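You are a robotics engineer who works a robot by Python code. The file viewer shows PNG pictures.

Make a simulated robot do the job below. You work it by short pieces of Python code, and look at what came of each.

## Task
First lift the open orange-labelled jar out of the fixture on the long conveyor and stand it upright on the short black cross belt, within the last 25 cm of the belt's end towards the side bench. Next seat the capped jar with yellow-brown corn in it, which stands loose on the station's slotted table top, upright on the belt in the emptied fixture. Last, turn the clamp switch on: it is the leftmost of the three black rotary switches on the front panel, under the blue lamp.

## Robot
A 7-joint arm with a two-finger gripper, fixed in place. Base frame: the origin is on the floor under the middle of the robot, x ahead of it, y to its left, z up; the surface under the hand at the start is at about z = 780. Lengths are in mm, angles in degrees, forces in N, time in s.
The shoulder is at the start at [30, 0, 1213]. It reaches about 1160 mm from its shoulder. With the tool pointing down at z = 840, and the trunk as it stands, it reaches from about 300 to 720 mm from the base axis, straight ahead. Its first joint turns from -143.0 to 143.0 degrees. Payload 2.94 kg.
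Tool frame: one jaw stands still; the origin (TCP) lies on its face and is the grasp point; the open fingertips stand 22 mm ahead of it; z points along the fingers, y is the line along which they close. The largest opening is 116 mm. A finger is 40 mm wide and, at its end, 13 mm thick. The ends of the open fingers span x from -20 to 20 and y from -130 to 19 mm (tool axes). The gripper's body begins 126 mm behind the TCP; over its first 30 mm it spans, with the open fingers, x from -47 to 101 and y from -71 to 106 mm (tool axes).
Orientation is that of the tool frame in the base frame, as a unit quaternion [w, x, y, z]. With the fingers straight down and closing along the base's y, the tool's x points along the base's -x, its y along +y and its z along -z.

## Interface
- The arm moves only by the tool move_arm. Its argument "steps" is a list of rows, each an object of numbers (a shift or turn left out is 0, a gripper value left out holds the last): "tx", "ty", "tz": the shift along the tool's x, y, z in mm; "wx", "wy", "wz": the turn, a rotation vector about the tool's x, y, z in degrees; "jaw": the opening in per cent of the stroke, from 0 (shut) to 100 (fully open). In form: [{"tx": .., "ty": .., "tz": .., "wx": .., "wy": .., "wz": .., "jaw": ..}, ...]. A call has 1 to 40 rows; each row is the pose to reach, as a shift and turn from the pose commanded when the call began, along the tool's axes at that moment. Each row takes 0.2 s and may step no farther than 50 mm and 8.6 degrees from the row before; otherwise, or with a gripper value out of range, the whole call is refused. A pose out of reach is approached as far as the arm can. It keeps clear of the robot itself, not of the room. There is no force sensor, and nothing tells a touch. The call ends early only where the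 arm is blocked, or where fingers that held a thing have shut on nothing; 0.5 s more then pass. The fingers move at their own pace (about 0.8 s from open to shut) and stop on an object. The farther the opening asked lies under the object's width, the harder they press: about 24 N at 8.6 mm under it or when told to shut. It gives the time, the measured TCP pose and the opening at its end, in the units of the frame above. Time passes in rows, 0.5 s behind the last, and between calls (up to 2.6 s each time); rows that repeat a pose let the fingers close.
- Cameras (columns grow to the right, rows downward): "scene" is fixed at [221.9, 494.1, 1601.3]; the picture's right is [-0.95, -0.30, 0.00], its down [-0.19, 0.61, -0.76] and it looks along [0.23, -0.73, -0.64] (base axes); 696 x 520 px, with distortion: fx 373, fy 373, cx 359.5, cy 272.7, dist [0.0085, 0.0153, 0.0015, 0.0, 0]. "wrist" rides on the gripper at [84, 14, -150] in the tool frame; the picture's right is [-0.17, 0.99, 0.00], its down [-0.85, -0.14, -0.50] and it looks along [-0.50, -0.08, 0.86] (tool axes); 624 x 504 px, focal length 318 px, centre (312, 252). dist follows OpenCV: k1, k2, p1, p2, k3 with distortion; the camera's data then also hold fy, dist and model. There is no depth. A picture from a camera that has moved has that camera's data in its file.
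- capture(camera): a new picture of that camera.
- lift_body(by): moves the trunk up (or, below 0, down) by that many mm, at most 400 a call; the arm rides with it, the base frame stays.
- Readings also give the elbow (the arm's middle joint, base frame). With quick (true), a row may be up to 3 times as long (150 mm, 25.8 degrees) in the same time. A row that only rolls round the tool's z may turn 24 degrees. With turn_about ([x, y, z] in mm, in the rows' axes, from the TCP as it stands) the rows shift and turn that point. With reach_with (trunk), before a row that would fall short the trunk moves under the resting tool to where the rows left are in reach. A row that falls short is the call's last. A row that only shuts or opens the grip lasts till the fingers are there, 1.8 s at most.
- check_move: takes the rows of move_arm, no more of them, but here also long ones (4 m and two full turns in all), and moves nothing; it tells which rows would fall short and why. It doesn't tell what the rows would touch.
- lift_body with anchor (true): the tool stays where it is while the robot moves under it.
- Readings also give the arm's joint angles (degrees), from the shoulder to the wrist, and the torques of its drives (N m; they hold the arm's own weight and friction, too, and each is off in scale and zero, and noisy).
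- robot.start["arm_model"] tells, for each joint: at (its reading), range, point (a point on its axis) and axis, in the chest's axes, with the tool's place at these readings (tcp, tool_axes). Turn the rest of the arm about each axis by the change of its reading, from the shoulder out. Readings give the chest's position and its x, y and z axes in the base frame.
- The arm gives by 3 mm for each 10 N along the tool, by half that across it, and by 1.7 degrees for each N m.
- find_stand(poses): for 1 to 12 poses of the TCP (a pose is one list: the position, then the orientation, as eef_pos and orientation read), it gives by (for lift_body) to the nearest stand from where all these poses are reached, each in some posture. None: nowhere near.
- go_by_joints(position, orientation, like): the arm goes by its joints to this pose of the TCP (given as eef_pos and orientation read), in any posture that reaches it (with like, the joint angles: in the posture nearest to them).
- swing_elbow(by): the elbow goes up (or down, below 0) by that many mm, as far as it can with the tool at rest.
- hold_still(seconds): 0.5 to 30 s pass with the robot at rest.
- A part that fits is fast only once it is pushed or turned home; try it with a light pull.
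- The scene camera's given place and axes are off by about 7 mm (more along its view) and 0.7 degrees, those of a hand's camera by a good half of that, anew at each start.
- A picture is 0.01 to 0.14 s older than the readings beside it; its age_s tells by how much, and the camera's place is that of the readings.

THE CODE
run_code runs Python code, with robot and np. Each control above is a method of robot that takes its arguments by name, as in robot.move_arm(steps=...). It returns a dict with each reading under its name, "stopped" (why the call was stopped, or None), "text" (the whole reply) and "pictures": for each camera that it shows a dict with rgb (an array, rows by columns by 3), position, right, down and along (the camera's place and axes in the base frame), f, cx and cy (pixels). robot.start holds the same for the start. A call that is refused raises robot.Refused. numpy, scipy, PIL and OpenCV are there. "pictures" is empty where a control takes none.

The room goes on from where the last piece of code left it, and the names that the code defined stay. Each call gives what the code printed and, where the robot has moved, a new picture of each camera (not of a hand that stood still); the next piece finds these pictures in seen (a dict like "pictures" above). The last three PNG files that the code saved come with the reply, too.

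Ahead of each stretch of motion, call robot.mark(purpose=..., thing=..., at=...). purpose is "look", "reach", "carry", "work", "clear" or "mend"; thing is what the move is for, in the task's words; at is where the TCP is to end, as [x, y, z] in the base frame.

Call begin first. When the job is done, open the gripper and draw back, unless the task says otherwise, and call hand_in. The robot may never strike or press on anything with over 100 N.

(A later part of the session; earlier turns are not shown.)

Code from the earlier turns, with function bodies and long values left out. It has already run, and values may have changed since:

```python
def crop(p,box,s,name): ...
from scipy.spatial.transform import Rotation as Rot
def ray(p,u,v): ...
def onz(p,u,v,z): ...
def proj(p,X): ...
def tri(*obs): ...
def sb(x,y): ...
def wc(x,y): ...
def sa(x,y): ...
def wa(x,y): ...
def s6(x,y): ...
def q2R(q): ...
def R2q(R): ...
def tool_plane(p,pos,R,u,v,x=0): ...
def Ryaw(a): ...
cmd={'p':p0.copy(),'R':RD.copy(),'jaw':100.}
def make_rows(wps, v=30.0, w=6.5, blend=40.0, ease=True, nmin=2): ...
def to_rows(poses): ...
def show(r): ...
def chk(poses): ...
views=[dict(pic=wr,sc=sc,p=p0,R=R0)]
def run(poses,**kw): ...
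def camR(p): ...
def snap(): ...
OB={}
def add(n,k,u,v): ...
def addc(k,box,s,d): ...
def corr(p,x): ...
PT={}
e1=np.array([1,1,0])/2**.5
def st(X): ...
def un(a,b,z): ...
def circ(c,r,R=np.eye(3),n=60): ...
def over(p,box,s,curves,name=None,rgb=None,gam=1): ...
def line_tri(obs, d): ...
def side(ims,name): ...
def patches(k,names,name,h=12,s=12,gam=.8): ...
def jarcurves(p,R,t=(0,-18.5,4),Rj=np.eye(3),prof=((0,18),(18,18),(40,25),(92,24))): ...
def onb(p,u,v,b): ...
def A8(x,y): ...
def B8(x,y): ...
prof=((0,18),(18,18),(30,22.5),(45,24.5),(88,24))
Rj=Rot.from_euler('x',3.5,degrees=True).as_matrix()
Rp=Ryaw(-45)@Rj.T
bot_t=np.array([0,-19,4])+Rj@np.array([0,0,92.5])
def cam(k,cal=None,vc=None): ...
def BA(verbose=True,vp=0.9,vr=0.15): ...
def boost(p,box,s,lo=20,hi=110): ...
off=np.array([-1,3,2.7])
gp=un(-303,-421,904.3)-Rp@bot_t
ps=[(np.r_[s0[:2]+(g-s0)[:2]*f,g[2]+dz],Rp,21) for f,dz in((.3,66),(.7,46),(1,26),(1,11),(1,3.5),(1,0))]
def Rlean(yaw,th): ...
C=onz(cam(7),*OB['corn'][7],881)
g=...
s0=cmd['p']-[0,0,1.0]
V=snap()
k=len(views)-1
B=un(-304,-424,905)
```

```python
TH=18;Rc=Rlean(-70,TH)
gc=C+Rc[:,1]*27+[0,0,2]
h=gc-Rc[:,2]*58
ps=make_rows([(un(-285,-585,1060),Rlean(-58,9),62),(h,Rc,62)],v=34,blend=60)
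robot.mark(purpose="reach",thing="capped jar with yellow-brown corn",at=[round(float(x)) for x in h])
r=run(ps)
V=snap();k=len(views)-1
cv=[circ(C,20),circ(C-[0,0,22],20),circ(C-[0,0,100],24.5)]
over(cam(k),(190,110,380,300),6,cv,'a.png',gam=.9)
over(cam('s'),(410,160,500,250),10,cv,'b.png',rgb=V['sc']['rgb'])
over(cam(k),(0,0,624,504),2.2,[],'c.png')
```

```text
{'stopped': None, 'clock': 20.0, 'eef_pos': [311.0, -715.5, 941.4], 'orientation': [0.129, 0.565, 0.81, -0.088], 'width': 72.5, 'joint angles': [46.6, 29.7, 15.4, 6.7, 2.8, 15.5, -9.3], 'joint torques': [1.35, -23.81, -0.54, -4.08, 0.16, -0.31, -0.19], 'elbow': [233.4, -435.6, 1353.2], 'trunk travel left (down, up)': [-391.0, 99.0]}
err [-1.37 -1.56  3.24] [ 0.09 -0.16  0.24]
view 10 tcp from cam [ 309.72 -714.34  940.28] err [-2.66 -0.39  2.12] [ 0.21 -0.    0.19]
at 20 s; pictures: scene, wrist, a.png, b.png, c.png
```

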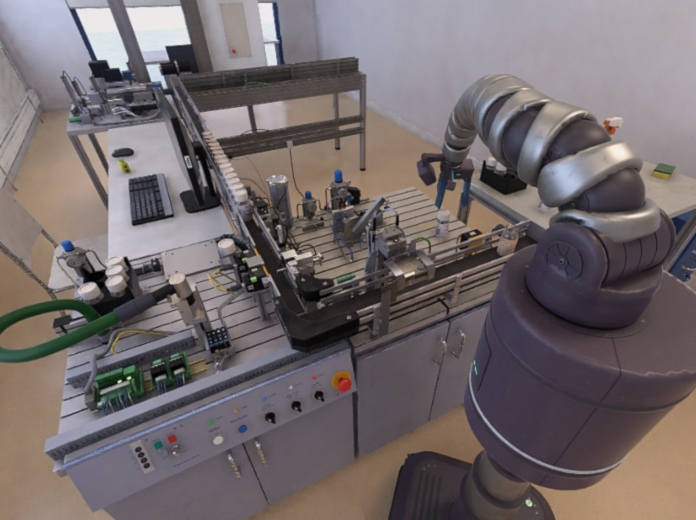

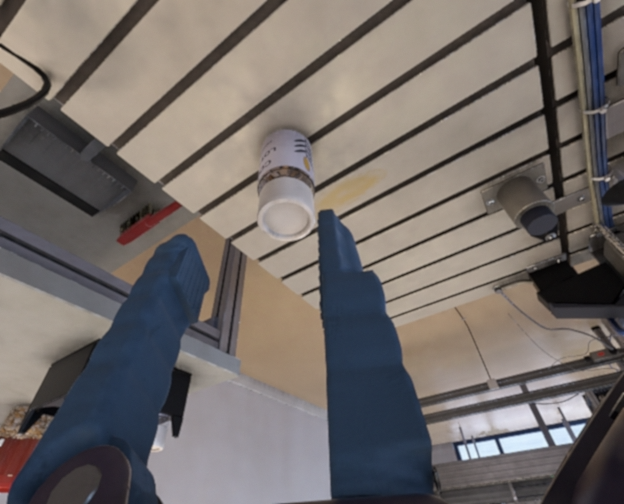

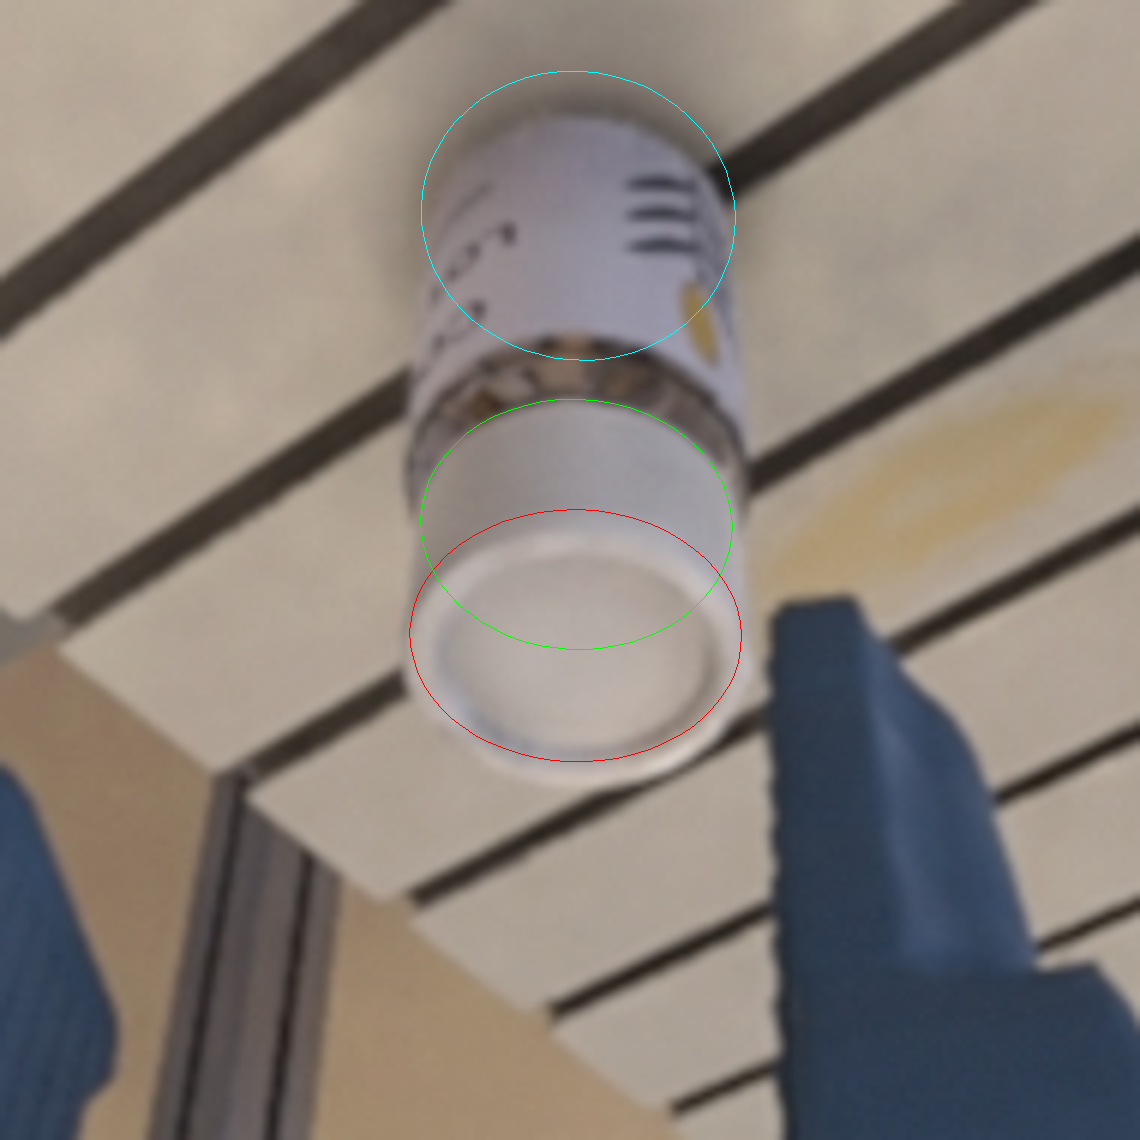

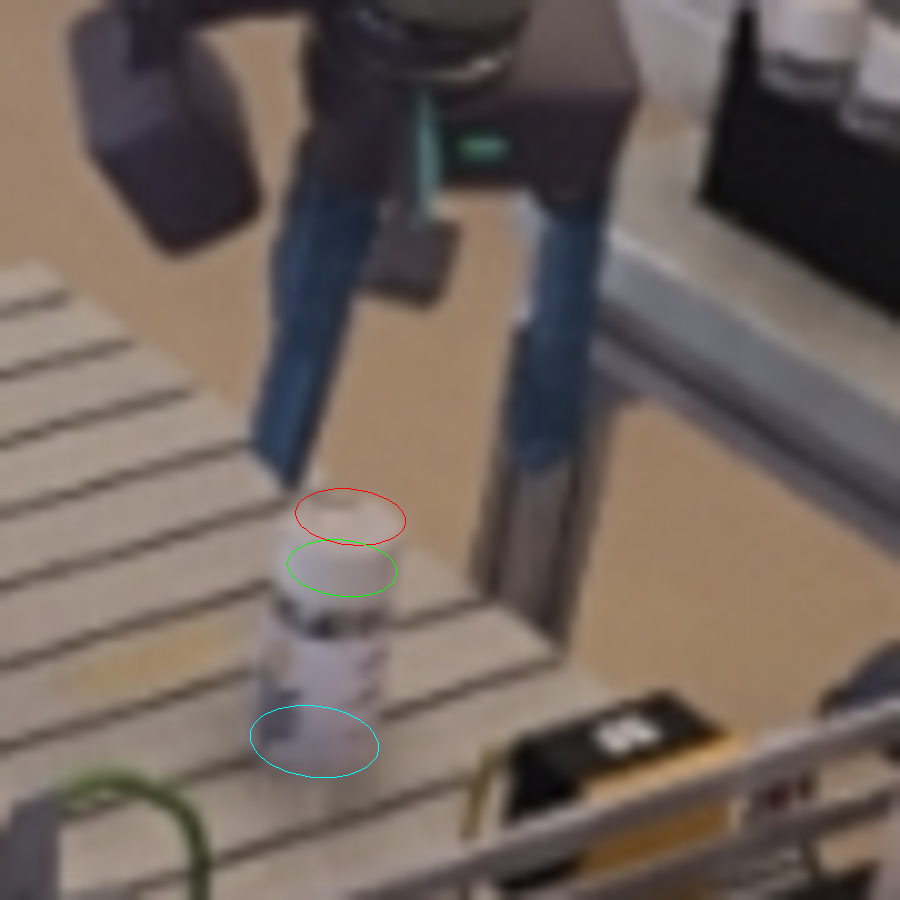

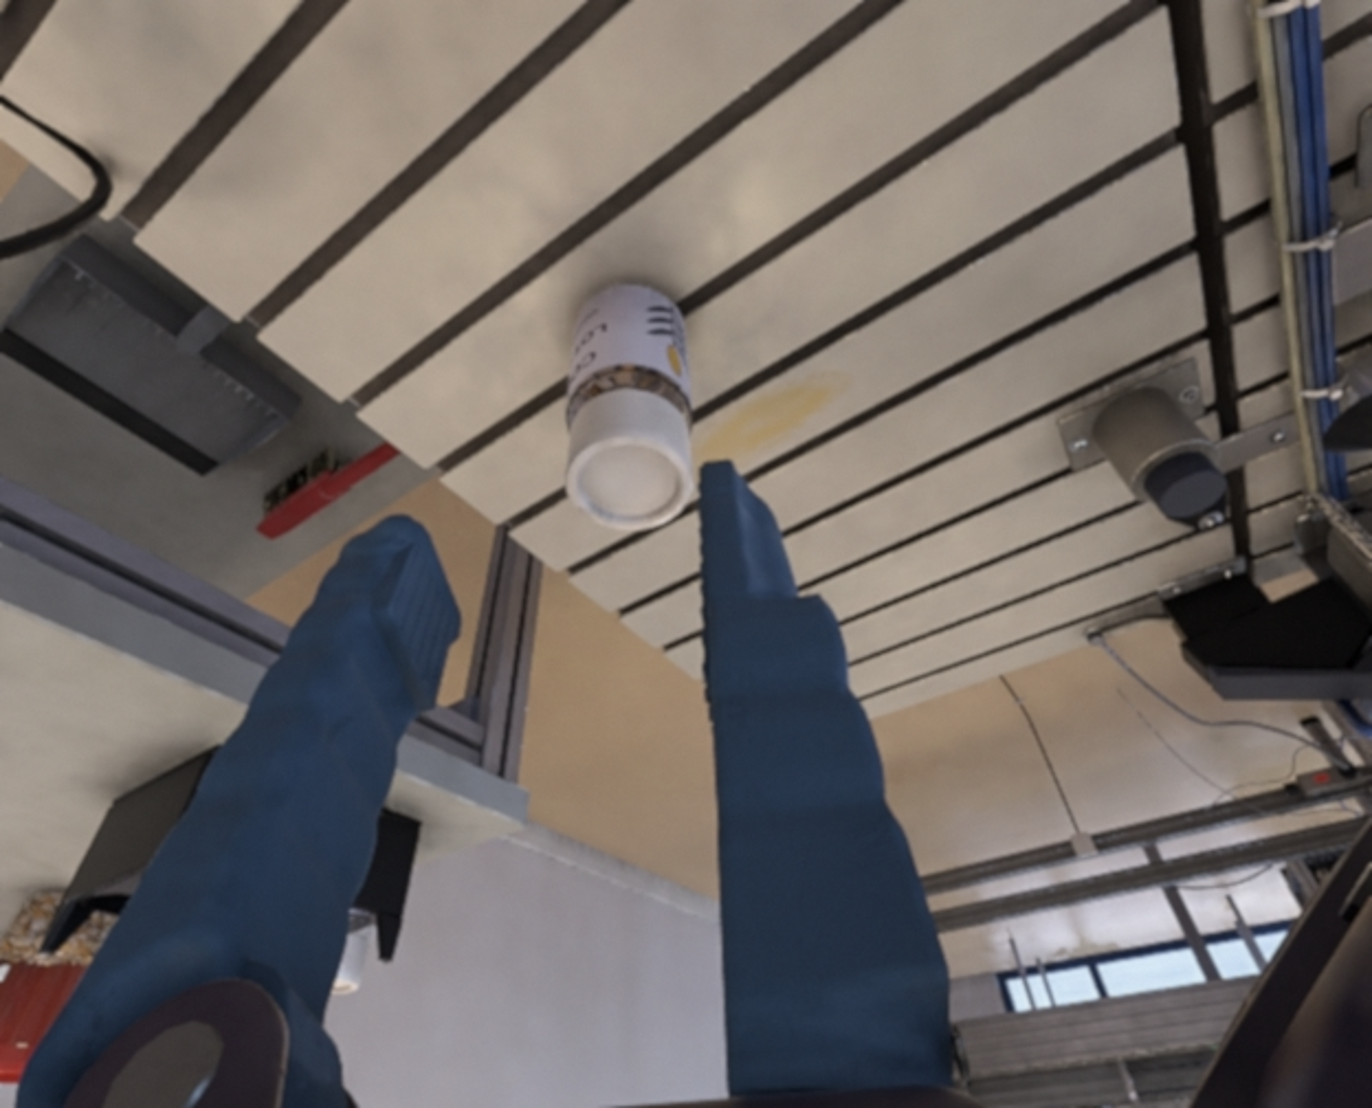

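```python
c10=cam(10)
print([st(onz(c10,x/2.2,y/2.2,780))[1].round(1) for x,y in((250,85),(400,180),(500,290),(520,412),(540,507),(620,547),(660,594),(680,640))])
print([st(onz(cam(9),200+x/5,130+y/5,780))[1].round(1) for x,y in((400,688),(400,820),(400,939),(400,1047),(400,1146),(400,1238),(400,1323),(450,1390))])
print([st(onz(cam(0),x/8,y/8,780))[1].round(1) for x,y in((800,178),(500,290),(400,532),(200,678))])
add('corn',10,190+578/6,110+655/6);add('corn',9,200+595/5,130+1243/5);add('corn',8,200+628/5,130+1393/5)
print(tri(*[(cam(k_),*OB['corn'][k_]) for k_ in(7,8,9,10)]))
C=onz(c10,*OB['corn'][10],882);print(C,st(C))
cv=[circ(C,20.7),circ(C-[0,0,25],21),circ(C-[0,0,38],23.5),circ(C-[0,0,95],24.5)]
side([over(c10,(240,110,340,260),7,cv,gam=.9),over(cam(0),(410,310,460,360),10,[circ(PT['cap'],20.7),circ(PT['cap']-[0,0,25],21)]),over(cam(1),(175,280,235,345),8,[circ(PT['cap'],20.7),circ(PT['cap']-[0,0,25],21)])],'a.png')
print(Rc.T@(C-views[10]['p']))
```

```text
[np.float64(-589.9), np.float64(-637.1), np.float64(-687.9), np.float64(-736.4), np.float64(-787.3), np.float64(-837.6), np.float64(-885.8), np.float64(-933.2)]
[np.float64(-585.0), np.float64(-634.5), np.float64(-683.5), np.float64(-732.0), np.float64(-780.5), np.float64(-829.3), np.float64(-878.1), np.float64(-924.4)]
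[np.float64(-688.5), np.float64(-737.2), np.float64(-788.1), np.float64(-836.7)]
(array([ 293.7, -742.4,  878.4]), [1.2, 0.8, 2.2, 1.2])
[ 293.39 -740.89  882.  ] [-316.43 -731.34  882.  ]
[ -0.41 -24.43  61.41]
at 20 s; pictures: a.png
```

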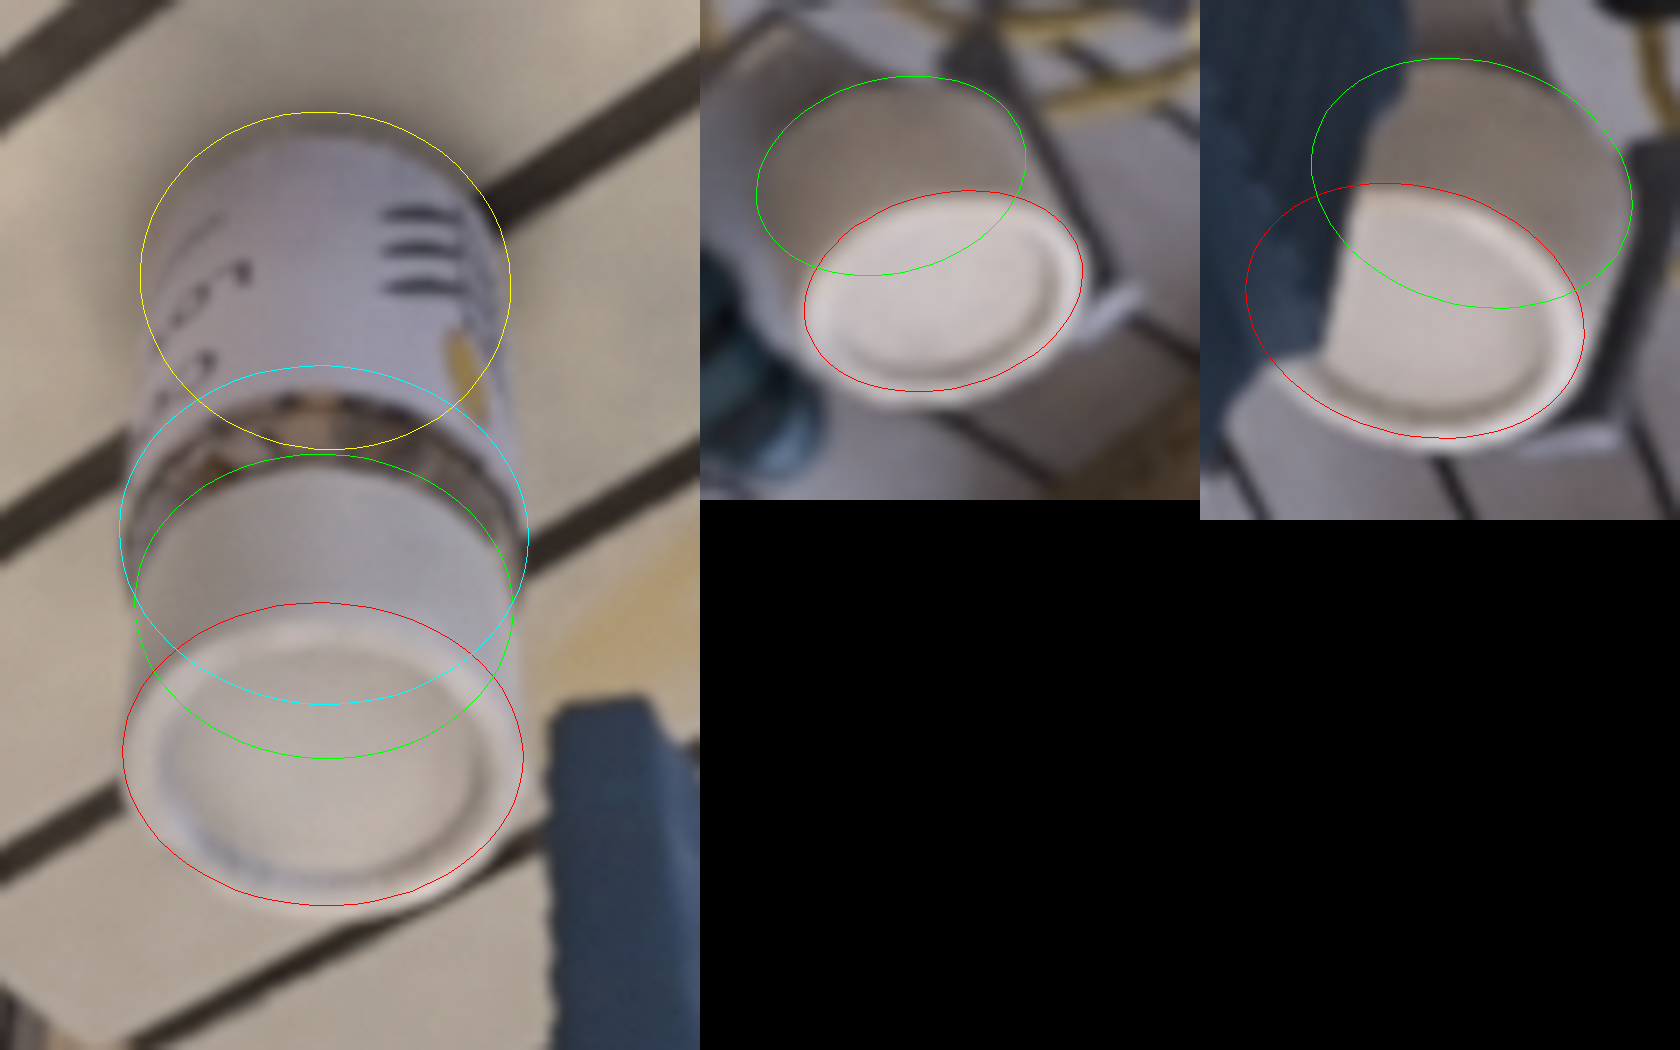

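```python
C=np.array([294.4,-743.8,880.]);out=np.array([np.cos(np.radians(-70)),np.sin(np.radians(-70)),0])
gc=C+Rc[:,1]*24.5-3.4*out+[0,0,1.5]
g=cmd['p']+gc-views[10]['p'];s0=cmd['p'].copy()
robot.mark(purpose="reach",thing="capped jar with yellow-brown corn",at=[round(float(x)) for x in gc])
r=run([(s0+(g-s0)*f,Rc,j) for f,j in((.18,60),(.52,57),(.82,54),(.96,52),(1,52))])
V=snap();k=len(views)-1
cv=[circ(C,20.7),circ(C-[0,0,25],21),circ(C-[0,0,35],23),circ(C-[0,0,95],24.5)]
over(cam(k),(190,130,380,320),6,cv,'a.png',gam=.9)
over(cam('s'),(410,160,500,250),10,[],'b.png',rgb=V['sc']['rgb'])
print(Rc.T@(C-V['p']))
```

```text
{'stopped': None, 'clock': 21.5, 'eef_pos': [319.0, -732.1, 880.8], 'orientation': [0.126, 0.564, 0.811, -0.089], 'width': 60.1, 'joint angles': [56.6, 33.8, 8.0, 2.8, 4.8, 16.6, -4.5], 'joint torques': [1.49, -25.39, 1.03, -4.85, 0.09, -0.19, -0.19], 'elbow': [229.7, -451.0, 1279.0], 'trunk travel left (down, up)': [-391.0, 99.0]}
err [ 0.08 -0.27  1.42] [0.19 0.21 0.35]
view 11 tcp from cam [ 317.13 -732.06  879.62] err [-1.78 -0.23  0.24] [0.26 0.25 0.3 ]
[ -3.21 -25.38   0.65]
at 21 s; pictures: scene, wrist, a.png, b.png
```

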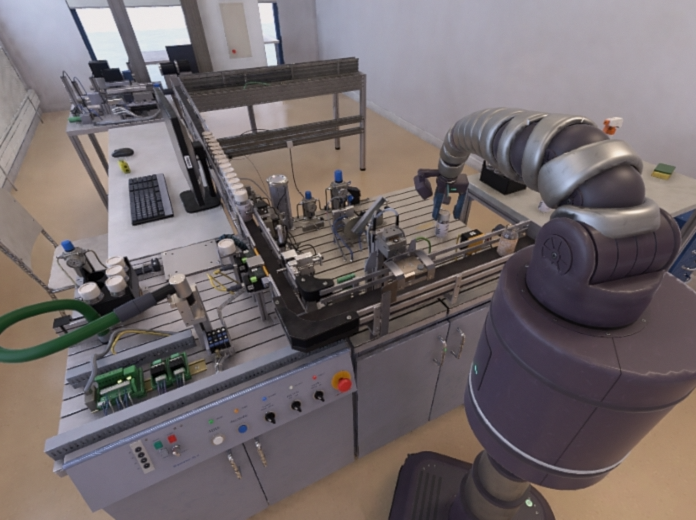

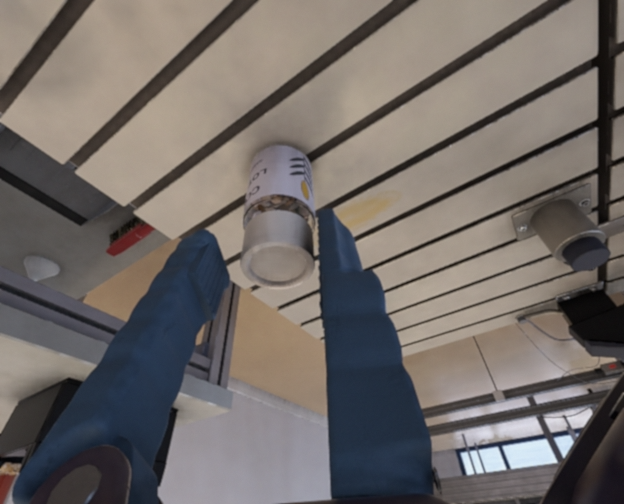

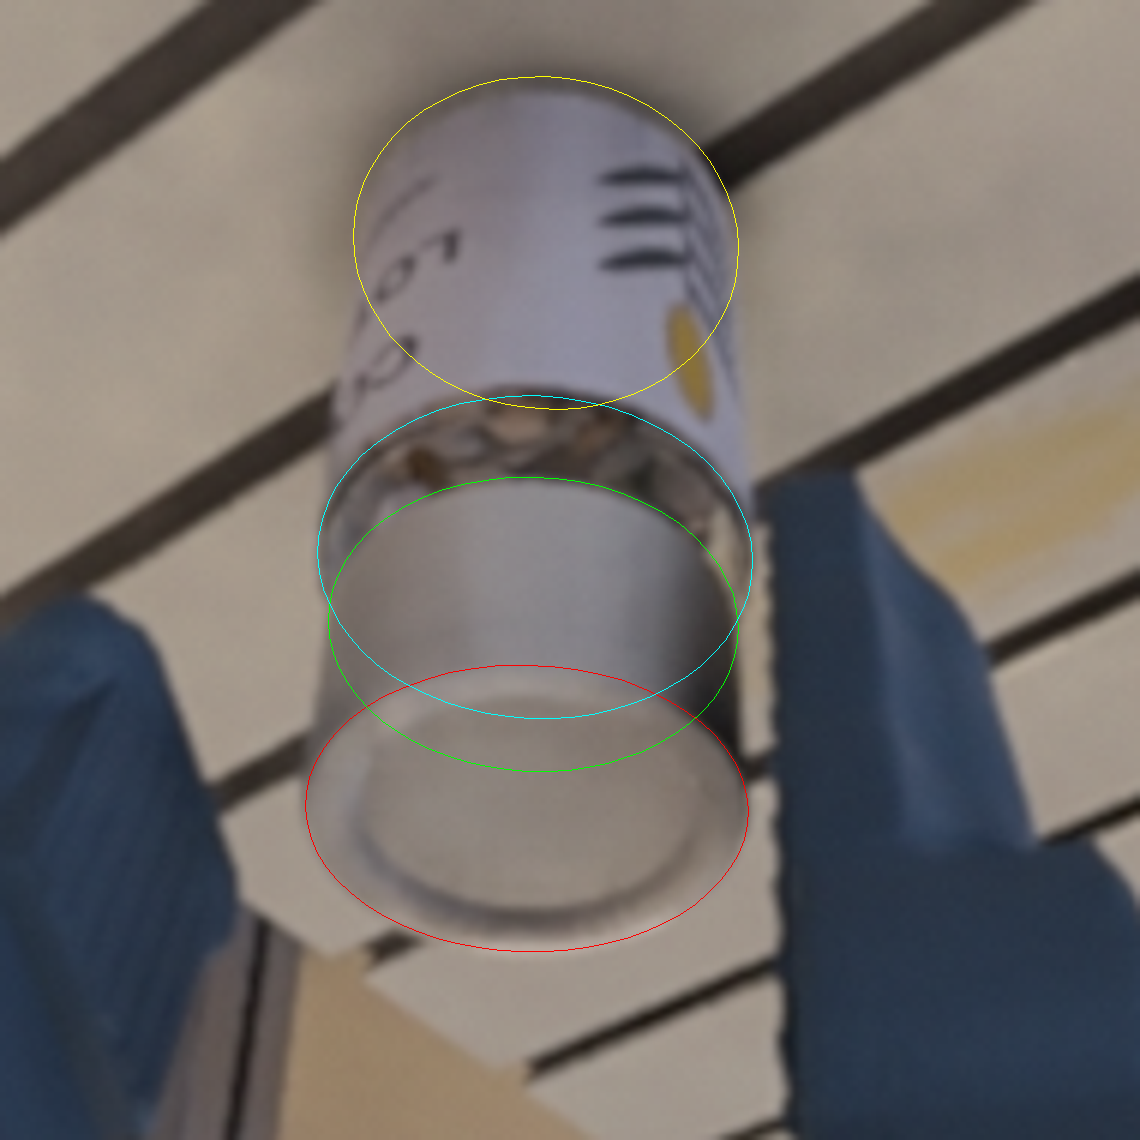

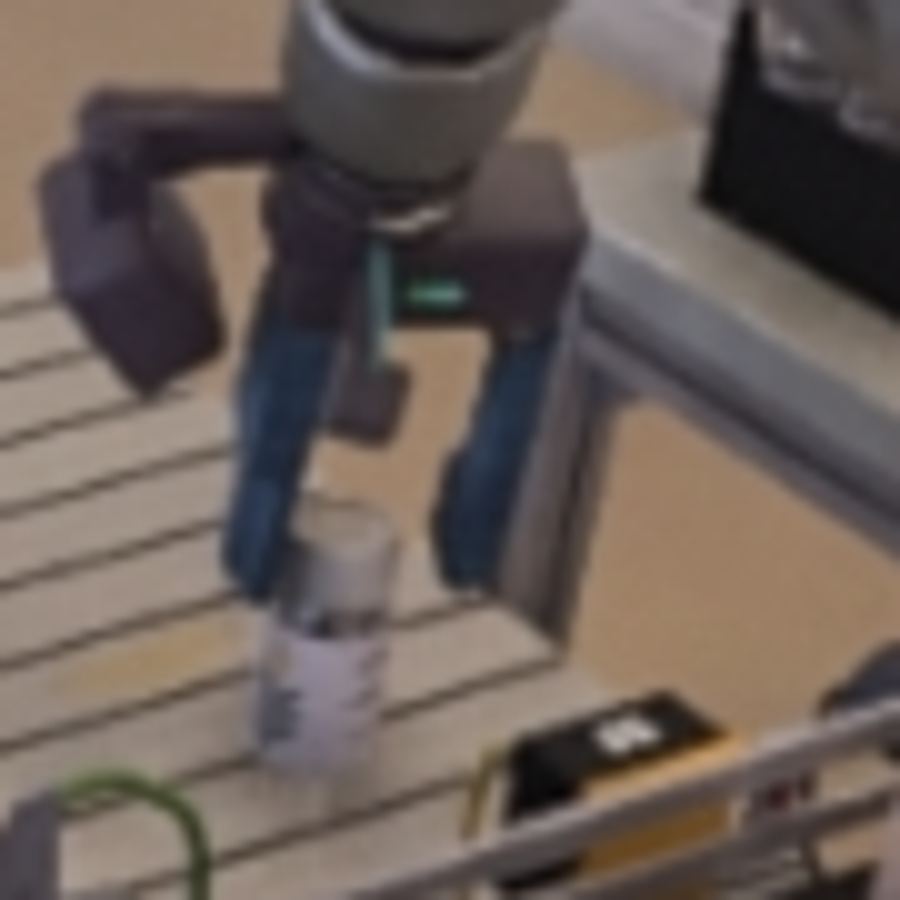

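```python
g=cmd['p']-4.0*Rc[:,1]+[0,0,0.8]
robot.mark(purpose="reach",thing="capped jar with yellow-brown corn",at=[round(float(x)) for x in g])
r=run([(g,Rc,45),(g,Rc,22)])
V=snap();k=len(views)-1
over(cam(k),(190,130,380,320),6,cv,'a.png',gam=.9)
print(V['R'].T@(C-V['p']))
```

```text
{'stopped': None, 'clock': 22.1, 'eef_pos': [313.6, -734.3, 883.3], 'orientation': [0.13, 0.564, 0.81, -0.091], 'width': 42.5, 'joint angles': [56.8, 33.5, 8.1, 3.4, 4.9, 16.0, -5.2], 'joint torques': [1.57, -19.31, 0.65, 0.29, -0.05, 0.99, -0.21], 'elbow': [225.7, -452.2, 1285.8], 'trunk travel left (down, up)': [-391.0, 99.0]}
err [-1.56 -1.1   3.12] [-0.27 -0.05  0.29]
view 12 tcp from cam [ 312.87 -735.22  882.09] err [-2.28 -2.02  1.91] [-0.34 -0.03  0.23]
[ -0.91 -20.3    2.54]
at 22 s; pictures: scene, wrist, a.png
```

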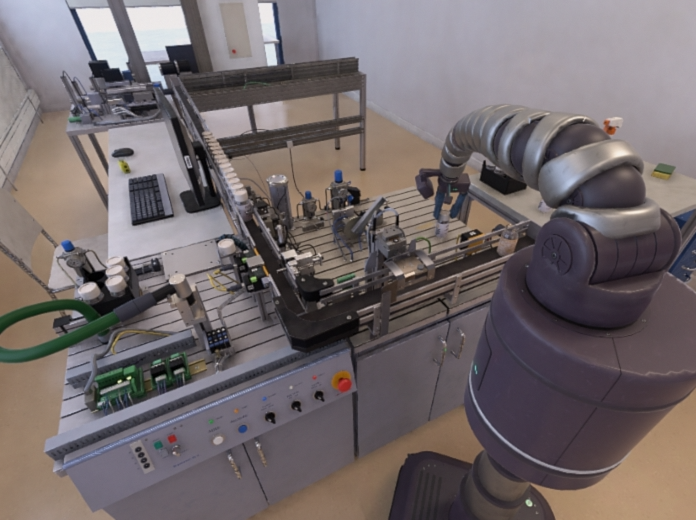

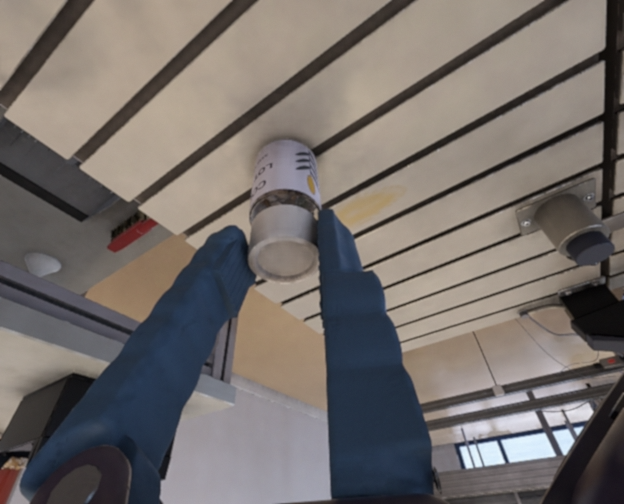

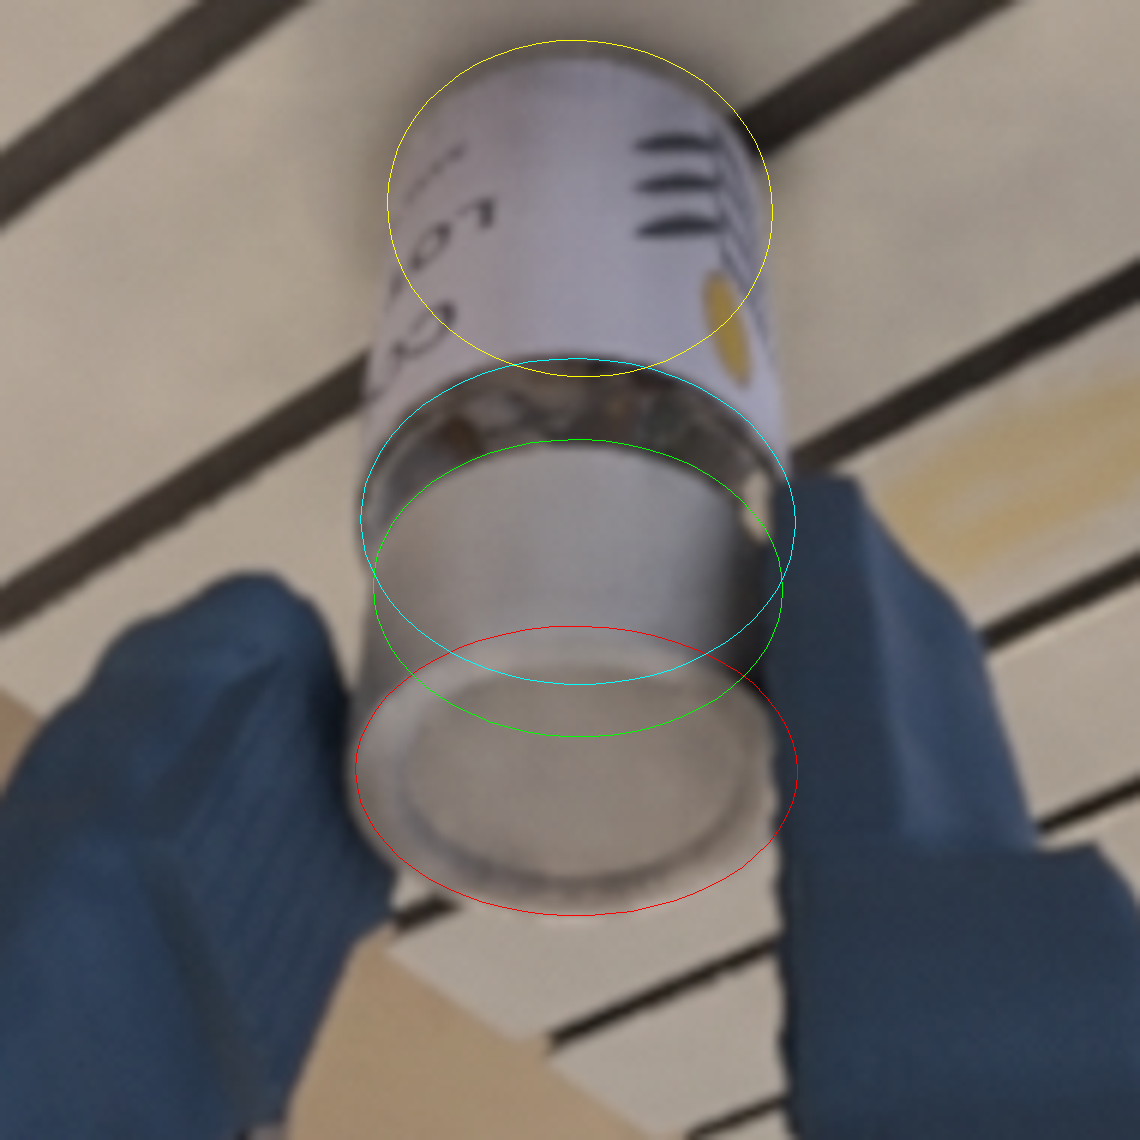

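```python
x=tri((cam(0),110/2.2,378/2.2),(cam('s'),320+505/8,190+70/8),(cam(7),1015/2.2,935/2.2));print('arm top',x,st(x[0]))
x=tri((cam(1),190+418/7,100+500/7),(cam(2),150+468/5,130+315/5),(cam(0),360+262/6,170+482/6));print('block',x,st(x[0]))
Rf=Rlean(45,TH)
hf=un(352,-625,1086)-np.array([-2,0.5,2.2])
s0=cmd['p'].copy()
ps=make_rows([(s0+[0,0,110],Rc,None),(un(-250,-690,1170),Rlean(-55,TH),None),(un(60,-650,1235),Rlean(-5,TH),None),(un(290,-628,1205),Rlean(33,TH),None),(hf,Rf,None)],v=38,w=6.5,blend=70)
for P,R,j in ps: print(st(P))
chk(ps)
over(cam('s'),(235,225,315,300),14,[],'a.png',rgb=views[10]['sc']['rgb'],gam=.7)
over(cam(6),(240,80,360,230),8,[],'b.png',gam=.7)
```

```text
arm top (array([ 517.6, -674. ,  934.7]), [5.4, 3.9, 4.0]) [-110.59 -842.59  934.7 ]
block (array([ 700.5, -239.3,  958.6]), [0.3, 0.4, 0.1]) [ 326.12 -664.54  958.6 ]
[-295.6  -741.3   897.01]
[-295.6  -741.3   926.94]
[-293.77 -739.24  963.84]
[-289.77 -734.74 1000.14]
[-283.52 -727.71 1035.82]
[-275.13 -718.27 1070.9 ]
[-266.22 -708.31 1105.8 ]
[-252.95 -699.19 1136.36]
[-232.72 -691.4  1160.  ]
[-205.47 -684.97 1176.65]
[-171.38 -679.85 1186.49]
[-135.05 -675.17 1194.1 ]
[ -98.73 -670.48 1201.72]
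[ -62.4  -665.79 1209.34]
[ -26.08 -661.11 1216.95]
[  10.28 -656.47 1224.01]
[  46.77 -652.11 1228.17]
[  83.42 -648.03 1229.15]
[ 120.22 -644.26 1226.97]
[ 157.14 -640.71 1222.33]
[ 194.07 -637.18 1217.51]
[ 230.66 -633.7  1212.21]
[ 263.26 -630.87 1201.15]
[ 290.85 -628.86 1182.85]
[ 313.42 -627.66 1157.32]
[ 331.48 -627.19 1125.28]
[ 345.29 -626.92 1098.73]
[ 353.06 -626.77 1083.8 ]
28 every row is in reach
at 22 s; pictures: scene, wrist, a.png, b.png
```

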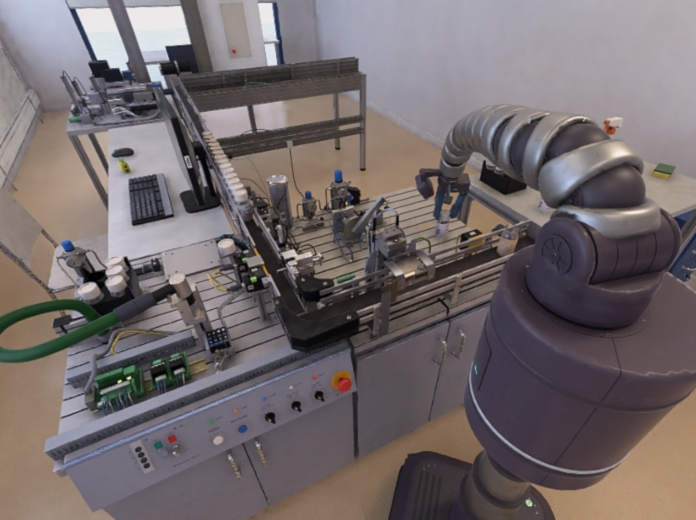

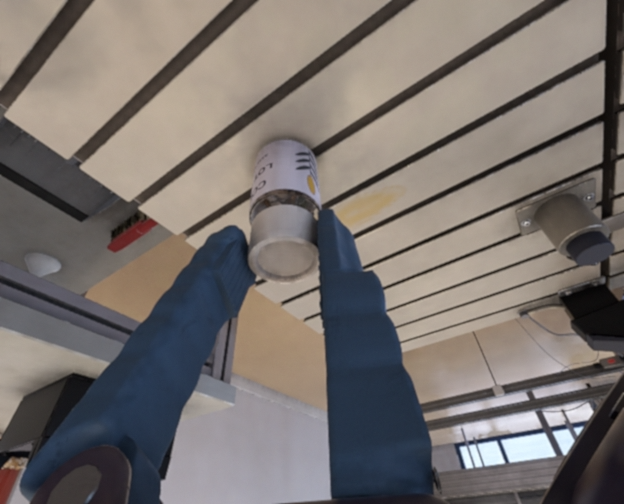

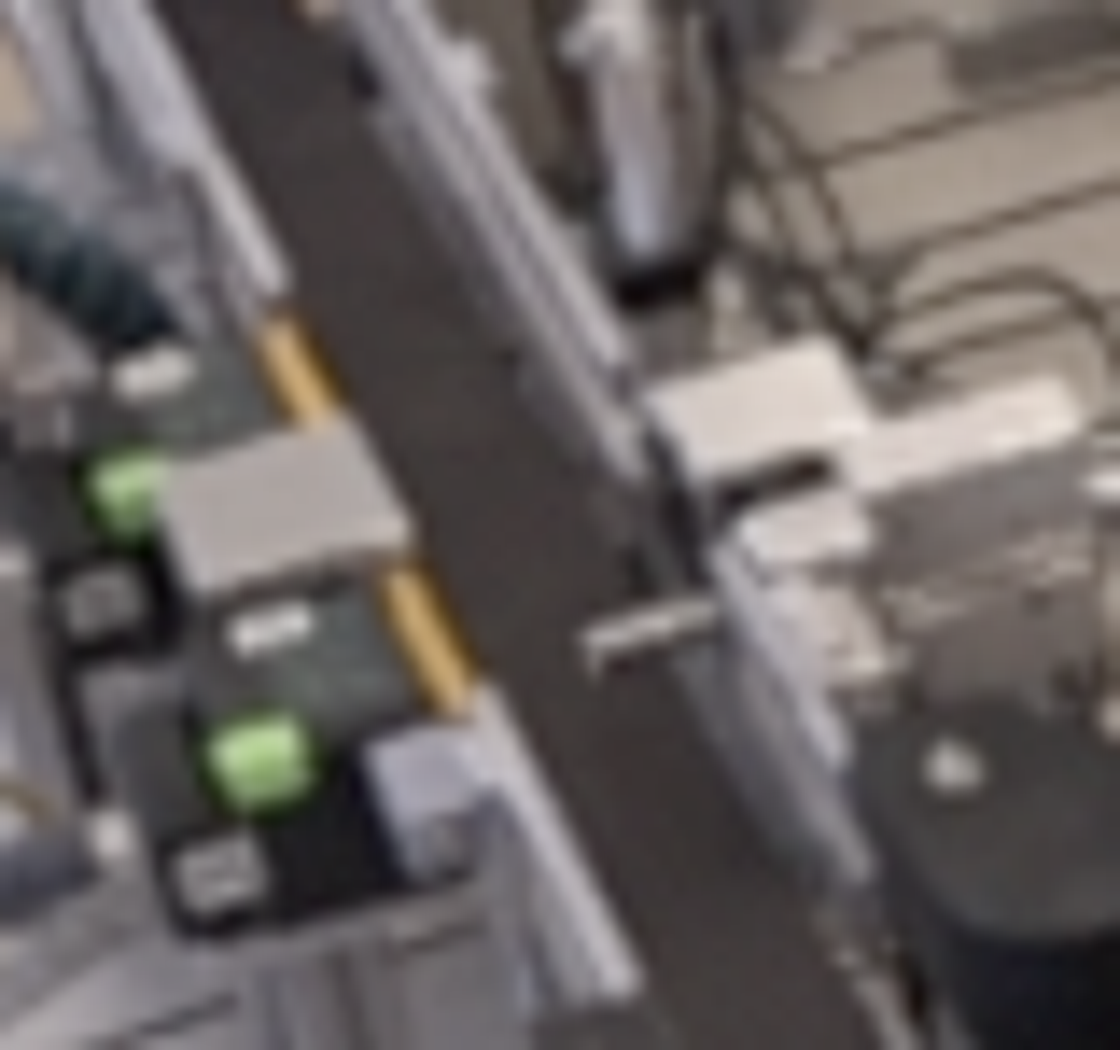

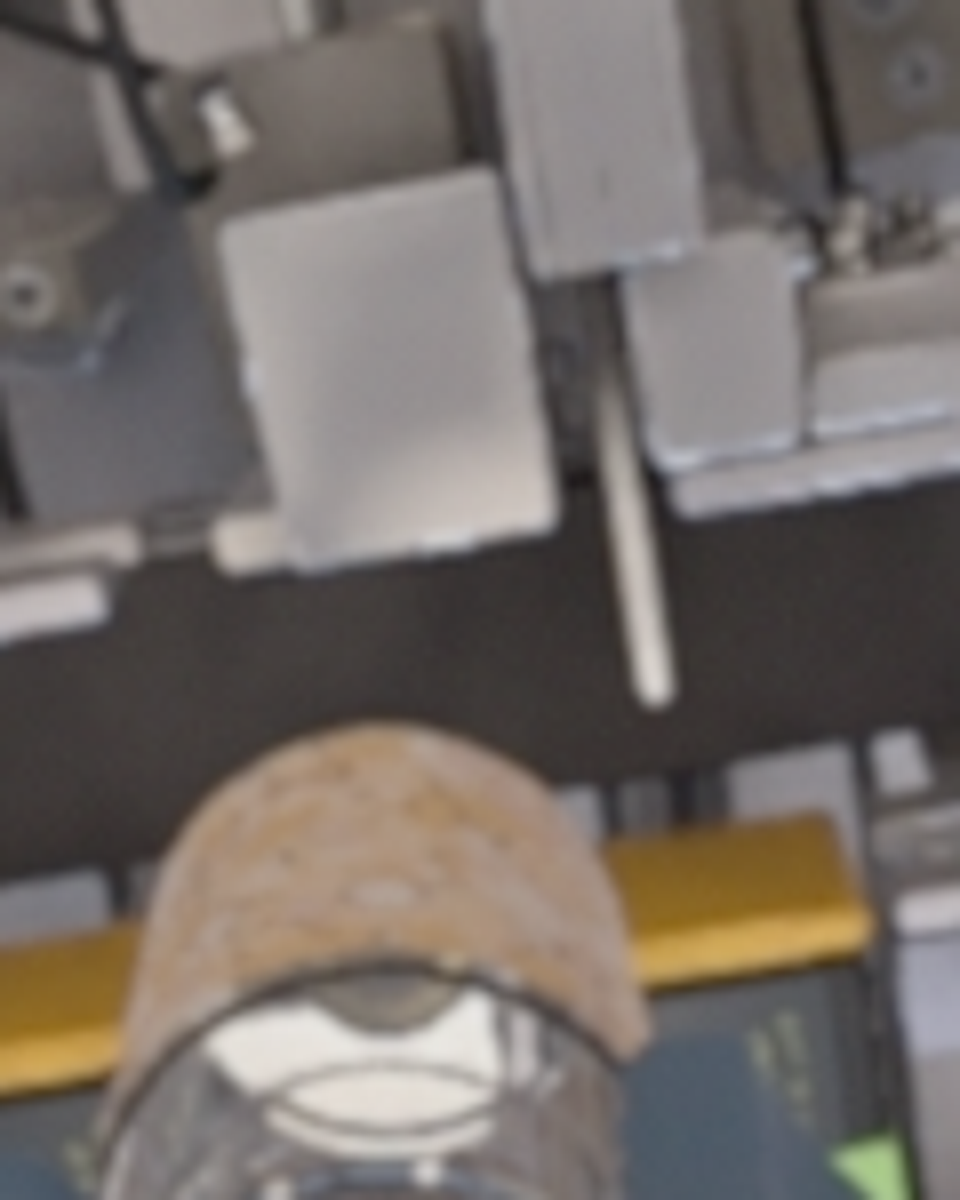

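```python
robot.mark(purpose="carry",thing="capped jar with yellow-brown corn",at=[round(float(x)) for x in hf])
r=run(ps)
V=snap();k=len(views)-1
V12=views[12]
Ct=V12['R'].T@(C-V12['p']);Rjt=V12['R'].T@Ryaw(-70)
prof2=((0,20.7),(25,21),(35,23),(95,24.5))
cv=jarcurves(V['p'],V['R'],Ct,Rjt,prof2)
over(cam(k),(190,70,400,300),6,cv+[PT[n][None] for n in('wp1','wp2','wp3','wp4','gp2','pin','l4','l5')],'a.png',gam=.9)
over(cam('s'),(230,190,320,300),11,cv,'b.png',rgb=V['sc']['rgb'])
over(cam(k),(0,0,624,504),2.2,[PT[n][None] for n in('screw1','screw2','screw3','t1','t2','t3','t4','cap','led2','cyl')],'c.png')
```

```text
{'stopped': None, 'clock': 28.2, 'eef_pos': [689.7, -193.3, 1088.5], 'orientation': [0.145, -0.377, 0.913, 0.063], 'width': 42.5, 'joint angles': [10.4, 21.3, 11.0, 12.2, 9.3, 20.5, -79.8], 'joint torques': [0.8, -26.53, -1.96, -3.33, 0.94, -0.55, -0.15], 'elbow': [443.5, -184.4, 1497.6], 'trunk travel left (down, up)': [-391.0, 99.0]}
err [-3.14  0.24  4.7 ] [ 0.36  0.1  -0.07]
view 13 tcp from cam [ 691.84 -192.05 1087.24] err [-1.    1.49  3.44] [-0.03  0.15  0.02]
at 28 s; pictures: scene, wrist, a.png, b.png, c.png
```

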